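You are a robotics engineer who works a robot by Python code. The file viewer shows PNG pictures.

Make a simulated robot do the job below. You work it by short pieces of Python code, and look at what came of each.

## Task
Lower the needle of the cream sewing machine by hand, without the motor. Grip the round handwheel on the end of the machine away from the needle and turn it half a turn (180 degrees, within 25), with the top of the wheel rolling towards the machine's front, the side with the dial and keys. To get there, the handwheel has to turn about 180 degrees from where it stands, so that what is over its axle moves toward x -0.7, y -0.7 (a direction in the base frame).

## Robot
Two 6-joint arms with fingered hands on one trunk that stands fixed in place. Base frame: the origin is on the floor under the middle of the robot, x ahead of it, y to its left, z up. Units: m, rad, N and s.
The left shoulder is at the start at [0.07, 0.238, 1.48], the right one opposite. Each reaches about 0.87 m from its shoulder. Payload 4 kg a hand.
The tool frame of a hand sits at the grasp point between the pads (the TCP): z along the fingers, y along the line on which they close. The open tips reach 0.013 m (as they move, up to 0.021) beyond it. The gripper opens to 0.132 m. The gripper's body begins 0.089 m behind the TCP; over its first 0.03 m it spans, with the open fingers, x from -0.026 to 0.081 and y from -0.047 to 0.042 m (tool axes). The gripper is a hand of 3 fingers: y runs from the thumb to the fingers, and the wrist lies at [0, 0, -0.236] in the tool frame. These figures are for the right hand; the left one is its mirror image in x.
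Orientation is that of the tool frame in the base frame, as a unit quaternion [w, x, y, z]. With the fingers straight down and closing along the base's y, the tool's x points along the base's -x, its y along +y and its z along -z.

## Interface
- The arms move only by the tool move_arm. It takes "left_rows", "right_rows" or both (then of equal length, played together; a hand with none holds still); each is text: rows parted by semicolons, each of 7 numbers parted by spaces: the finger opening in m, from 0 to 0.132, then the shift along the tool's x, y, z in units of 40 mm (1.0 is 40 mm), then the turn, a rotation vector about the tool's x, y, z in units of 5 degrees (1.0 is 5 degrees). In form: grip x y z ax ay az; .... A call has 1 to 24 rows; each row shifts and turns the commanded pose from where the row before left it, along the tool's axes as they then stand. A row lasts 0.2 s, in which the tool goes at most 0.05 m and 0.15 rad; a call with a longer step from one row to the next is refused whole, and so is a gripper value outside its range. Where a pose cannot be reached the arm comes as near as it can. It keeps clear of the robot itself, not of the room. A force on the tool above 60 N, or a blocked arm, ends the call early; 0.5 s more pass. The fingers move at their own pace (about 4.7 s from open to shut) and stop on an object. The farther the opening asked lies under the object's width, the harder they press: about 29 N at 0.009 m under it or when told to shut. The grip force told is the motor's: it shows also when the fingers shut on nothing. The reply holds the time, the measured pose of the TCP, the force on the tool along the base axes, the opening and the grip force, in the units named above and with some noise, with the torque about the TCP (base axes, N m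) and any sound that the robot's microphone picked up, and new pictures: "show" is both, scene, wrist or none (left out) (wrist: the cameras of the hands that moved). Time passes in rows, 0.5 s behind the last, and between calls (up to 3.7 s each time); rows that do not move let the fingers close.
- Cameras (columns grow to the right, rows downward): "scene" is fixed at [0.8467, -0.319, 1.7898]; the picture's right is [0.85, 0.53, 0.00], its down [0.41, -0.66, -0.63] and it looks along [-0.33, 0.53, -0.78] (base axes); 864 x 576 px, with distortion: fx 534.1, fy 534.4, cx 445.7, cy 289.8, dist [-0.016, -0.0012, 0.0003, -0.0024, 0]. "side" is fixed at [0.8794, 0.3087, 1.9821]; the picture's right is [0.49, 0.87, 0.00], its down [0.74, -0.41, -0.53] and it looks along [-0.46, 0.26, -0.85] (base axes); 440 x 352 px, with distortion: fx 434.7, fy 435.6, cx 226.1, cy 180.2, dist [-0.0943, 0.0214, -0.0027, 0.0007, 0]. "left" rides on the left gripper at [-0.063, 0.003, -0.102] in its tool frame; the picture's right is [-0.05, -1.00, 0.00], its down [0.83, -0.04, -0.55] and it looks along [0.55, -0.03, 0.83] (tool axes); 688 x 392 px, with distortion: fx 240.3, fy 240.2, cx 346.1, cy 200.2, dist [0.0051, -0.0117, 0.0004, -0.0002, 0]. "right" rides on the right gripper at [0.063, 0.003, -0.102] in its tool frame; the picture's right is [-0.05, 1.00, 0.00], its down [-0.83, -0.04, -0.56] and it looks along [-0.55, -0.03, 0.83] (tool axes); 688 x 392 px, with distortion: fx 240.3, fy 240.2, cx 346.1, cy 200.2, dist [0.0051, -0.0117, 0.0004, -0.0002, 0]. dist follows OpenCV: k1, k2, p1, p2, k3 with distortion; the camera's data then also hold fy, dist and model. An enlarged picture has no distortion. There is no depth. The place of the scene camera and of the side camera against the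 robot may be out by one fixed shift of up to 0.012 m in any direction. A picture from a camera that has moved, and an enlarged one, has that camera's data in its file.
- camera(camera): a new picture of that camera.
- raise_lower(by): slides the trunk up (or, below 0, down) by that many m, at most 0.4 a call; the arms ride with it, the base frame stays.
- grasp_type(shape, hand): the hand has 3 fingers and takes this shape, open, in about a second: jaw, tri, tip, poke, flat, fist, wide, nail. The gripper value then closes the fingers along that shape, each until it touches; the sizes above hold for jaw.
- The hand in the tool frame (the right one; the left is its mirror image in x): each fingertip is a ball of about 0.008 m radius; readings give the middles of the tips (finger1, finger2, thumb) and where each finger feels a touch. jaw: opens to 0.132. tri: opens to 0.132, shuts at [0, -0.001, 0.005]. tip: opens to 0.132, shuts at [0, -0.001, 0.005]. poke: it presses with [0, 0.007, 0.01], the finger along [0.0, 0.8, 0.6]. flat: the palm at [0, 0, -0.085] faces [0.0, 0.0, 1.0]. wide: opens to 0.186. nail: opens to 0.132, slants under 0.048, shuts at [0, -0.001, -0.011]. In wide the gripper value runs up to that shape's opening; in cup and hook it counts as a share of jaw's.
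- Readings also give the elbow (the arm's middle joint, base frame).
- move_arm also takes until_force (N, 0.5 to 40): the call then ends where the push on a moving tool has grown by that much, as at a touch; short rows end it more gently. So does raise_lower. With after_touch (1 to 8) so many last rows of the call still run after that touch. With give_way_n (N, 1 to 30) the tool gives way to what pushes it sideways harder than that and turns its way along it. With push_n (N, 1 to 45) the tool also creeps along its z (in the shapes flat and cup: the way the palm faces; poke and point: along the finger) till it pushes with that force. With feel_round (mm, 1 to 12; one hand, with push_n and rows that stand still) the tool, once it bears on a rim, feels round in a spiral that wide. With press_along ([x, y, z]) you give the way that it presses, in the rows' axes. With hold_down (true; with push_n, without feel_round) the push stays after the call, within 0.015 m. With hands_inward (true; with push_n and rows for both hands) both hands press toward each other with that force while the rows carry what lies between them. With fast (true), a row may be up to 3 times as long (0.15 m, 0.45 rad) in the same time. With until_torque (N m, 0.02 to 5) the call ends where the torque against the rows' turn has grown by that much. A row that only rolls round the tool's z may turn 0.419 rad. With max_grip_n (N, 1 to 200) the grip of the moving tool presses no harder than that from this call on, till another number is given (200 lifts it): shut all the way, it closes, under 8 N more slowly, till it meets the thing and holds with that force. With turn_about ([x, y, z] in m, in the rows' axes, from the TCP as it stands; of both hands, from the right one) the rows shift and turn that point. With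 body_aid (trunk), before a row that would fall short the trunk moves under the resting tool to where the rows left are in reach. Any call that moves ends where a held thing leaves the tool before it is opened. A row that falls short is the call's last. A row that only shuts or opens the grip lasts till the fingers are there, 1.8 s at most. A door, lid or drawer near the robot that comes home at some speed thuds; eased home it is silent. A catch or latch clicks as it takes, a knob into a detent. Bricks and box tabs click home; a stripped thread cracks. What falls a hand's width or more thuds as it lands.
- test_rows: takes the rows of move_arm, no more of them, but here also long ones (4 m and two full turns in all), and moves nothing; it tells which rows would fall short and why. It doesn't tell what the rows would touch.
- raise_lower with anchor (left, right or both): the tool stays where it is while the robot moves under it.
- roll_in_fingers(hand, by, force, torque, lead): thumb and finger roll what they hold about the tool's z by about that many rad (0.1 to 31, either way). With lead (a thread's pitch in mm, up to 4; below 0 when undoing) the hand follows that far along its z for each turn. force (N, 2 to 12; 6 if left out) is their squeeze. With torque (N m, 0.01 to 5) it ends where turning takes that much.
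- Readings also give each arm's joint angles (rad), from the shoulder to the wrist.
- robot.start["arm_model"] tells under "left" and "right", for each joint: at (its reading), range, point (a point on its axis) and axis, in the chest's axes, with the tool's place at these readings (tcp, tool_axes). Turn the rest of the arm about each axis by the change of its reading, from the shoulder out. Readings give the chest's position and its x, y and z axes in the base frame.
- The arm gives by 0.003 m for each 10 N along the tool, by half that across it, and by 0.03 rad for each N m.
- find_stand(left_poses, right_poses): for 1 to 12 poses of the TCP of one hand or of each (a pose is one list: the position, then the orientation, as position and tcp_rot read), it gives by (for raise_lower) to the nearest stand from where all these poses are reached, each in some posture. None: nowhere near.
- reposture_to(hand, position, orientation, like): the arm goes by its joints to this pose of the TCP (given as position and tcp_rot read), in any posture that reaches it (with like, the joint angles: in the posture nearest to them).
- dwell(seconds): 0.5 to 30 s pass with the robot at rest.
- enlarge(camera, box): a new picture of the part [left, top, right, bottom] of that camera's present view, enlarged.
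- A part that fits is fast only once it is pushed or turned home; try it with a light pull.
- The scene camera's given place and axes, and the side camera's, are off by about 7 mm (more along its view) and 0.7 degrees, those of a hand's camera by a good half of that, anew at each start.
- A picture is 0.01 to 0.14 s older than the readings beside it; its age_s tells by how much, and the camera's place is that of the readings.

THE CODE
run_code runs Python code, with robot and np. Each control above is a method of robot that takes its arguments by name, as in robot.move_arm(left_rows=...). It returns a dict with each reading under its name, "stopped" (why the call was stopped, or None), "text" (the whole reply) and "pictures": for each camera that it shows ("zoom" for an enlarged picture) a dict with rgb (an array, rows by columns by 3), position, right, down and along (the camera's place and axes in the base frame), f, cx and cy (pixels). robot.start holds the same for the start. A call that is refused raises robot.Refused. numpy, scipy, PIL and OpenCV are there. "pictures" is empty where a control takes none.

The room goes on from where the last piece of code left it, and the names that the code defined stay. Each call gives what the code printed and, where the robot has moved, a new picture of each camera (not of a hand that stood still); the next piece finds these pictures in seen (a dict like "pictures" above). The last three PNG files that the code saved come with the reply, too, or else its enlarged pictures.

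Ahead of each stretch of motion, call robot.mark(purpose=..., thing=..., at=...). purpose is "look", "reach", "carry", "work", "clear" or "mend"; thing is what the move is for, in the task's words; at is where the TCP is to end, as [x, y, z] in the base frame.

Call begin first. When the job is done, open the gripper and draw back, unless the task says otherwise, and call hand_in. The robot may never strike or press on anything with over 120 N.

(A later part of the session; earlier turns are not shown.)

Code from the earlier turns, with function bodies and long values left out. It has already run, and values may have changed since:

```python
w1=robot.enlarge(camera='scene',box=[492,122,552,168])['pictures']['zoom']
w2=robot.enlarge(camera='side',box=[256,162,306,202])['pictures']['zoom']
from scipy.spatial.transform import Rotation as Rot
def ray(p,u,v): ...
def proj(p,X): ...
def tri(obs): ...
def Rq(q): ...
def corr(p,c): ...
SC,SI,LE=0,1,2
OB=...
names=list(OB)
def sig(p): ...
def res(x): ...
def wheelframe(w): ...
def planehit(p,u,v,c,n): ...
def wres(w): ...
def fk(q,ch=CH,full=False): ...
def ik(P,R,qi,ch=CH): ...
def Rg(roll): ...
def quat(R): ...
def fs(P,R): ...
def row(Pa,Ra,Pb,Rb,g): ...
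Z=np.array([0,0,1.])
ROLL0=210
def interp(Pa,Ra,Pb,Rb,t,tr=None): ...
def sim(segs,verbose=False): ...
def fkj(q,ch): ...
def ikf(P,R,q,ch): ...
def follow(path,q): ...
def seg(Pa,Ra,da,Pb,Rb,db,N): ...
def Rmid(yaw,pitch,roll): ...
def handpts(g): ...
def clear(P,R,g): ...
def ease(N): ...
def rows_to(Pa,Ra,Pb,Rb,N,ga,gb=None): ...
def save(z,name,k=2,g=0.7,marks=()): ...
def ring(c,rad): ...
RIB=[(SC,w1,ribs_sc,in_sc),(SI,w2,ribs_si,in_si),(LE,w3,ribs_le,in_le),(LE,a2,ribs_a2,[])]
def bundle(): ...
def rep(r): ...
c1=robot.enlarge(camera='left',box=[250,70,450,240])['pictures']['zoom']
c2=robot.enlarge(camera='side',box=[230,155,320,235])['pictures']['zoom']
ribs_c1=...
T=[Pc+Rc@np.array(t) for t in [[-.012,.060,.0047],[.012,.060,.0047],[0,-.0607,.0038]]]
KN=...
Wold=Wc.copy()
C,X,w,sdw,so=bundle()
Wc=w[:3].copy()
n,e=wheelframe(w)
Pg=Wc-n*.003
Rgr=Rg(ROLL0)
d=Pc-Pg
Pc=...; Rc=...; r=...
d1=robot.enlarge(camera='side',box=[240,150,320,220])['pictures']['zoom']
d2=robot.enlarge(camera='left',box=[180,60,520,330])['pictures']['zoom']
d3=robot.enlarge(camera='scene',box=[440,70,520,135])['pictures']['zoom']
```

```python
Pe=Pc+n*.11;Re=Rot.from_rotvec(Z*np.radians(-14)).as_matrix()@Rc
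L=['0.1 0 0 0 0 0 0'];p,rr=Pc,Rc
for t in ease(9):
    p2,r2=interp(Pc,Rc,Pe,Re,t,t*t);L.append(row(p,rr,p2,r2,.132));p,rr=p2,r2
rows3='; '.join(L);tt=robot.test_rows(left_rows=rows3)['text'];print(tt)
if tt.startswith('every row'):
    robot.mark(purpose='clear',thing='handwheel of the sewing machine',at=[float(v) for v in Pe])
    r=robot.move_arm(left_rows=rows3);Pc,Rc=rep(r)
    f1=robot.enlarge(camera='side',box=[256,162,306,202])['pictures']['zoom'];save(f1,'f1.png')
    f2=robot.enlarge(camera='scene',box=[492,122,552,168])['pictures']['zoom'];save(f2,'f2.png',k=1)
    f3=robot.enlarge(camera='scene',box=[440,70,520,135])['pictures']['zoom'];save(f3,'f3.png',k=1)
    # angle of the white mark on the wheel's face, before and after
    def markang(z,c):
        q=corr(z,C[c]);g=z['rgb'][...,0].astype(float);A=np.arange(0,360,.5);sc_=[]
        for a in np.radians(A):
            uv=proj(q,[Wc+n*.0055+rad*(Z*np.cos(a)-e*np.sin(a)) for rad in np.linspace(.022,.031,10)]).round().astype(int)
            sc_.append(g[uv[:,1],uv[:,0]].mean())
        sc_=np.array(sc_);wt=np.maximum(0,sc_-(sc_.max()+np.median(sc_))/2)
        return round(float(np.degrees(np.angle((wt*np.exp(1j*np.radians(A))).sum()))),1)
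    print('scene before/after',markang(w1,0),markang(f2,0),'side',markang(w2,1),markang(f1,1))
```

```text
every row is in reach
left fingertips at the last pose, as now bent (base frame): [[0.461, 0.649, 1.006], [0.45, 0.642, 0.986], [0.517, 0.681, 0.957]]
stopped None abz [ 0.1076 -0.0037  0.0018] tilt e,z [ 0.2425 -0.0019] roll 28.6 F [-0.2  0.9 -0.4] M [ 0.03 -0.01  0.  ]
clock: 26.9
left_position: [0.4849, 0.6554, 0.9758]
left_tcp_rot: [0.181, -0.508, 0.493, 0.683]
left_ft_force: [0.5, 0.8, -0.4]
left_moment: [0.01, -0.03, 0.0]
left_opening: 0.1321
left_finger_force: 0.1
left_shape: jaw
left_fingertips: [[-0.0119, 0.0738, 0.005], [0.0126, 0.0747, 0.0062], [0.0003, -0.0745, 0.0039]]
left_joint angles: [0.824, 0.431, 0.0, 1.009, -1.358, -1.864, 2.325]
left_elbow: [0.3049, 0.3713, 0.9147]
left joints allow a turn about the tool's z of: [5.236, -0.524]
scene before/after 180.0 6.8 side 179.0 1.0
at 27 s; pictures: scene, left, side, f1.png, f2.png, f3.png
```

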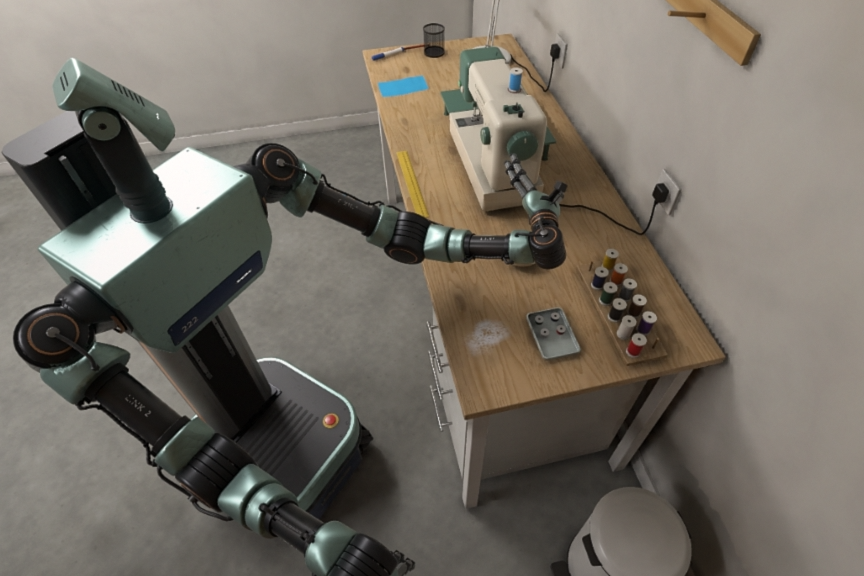

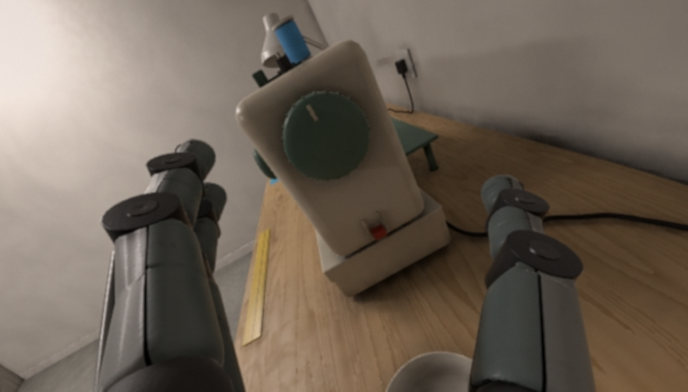

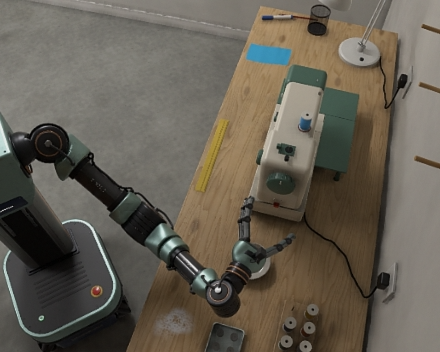

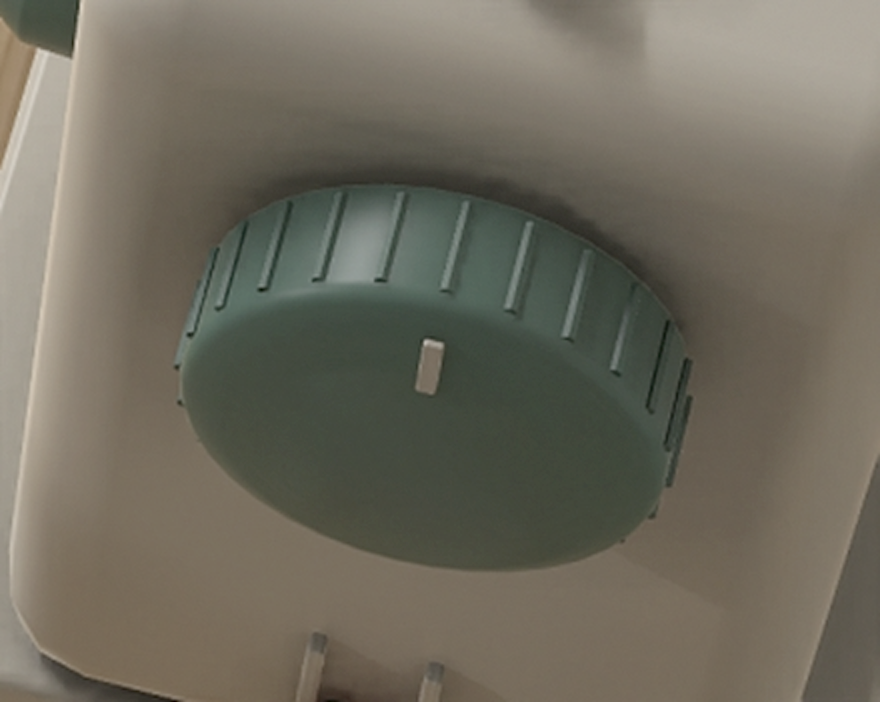

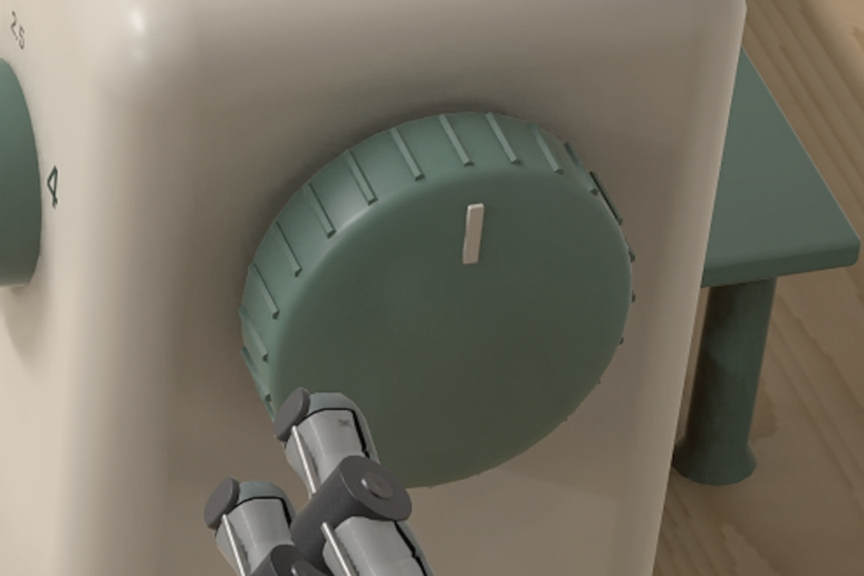

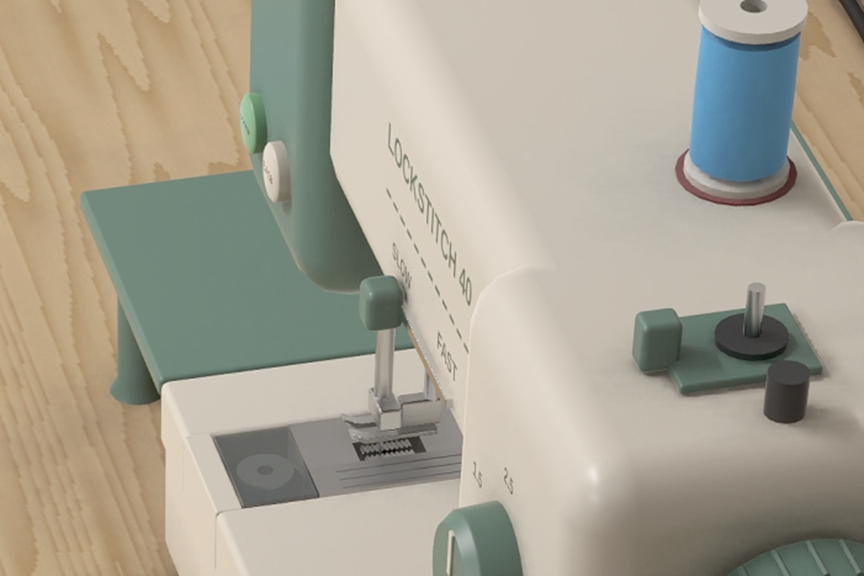

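Request:
hand_in()

```text
Handed in.
```

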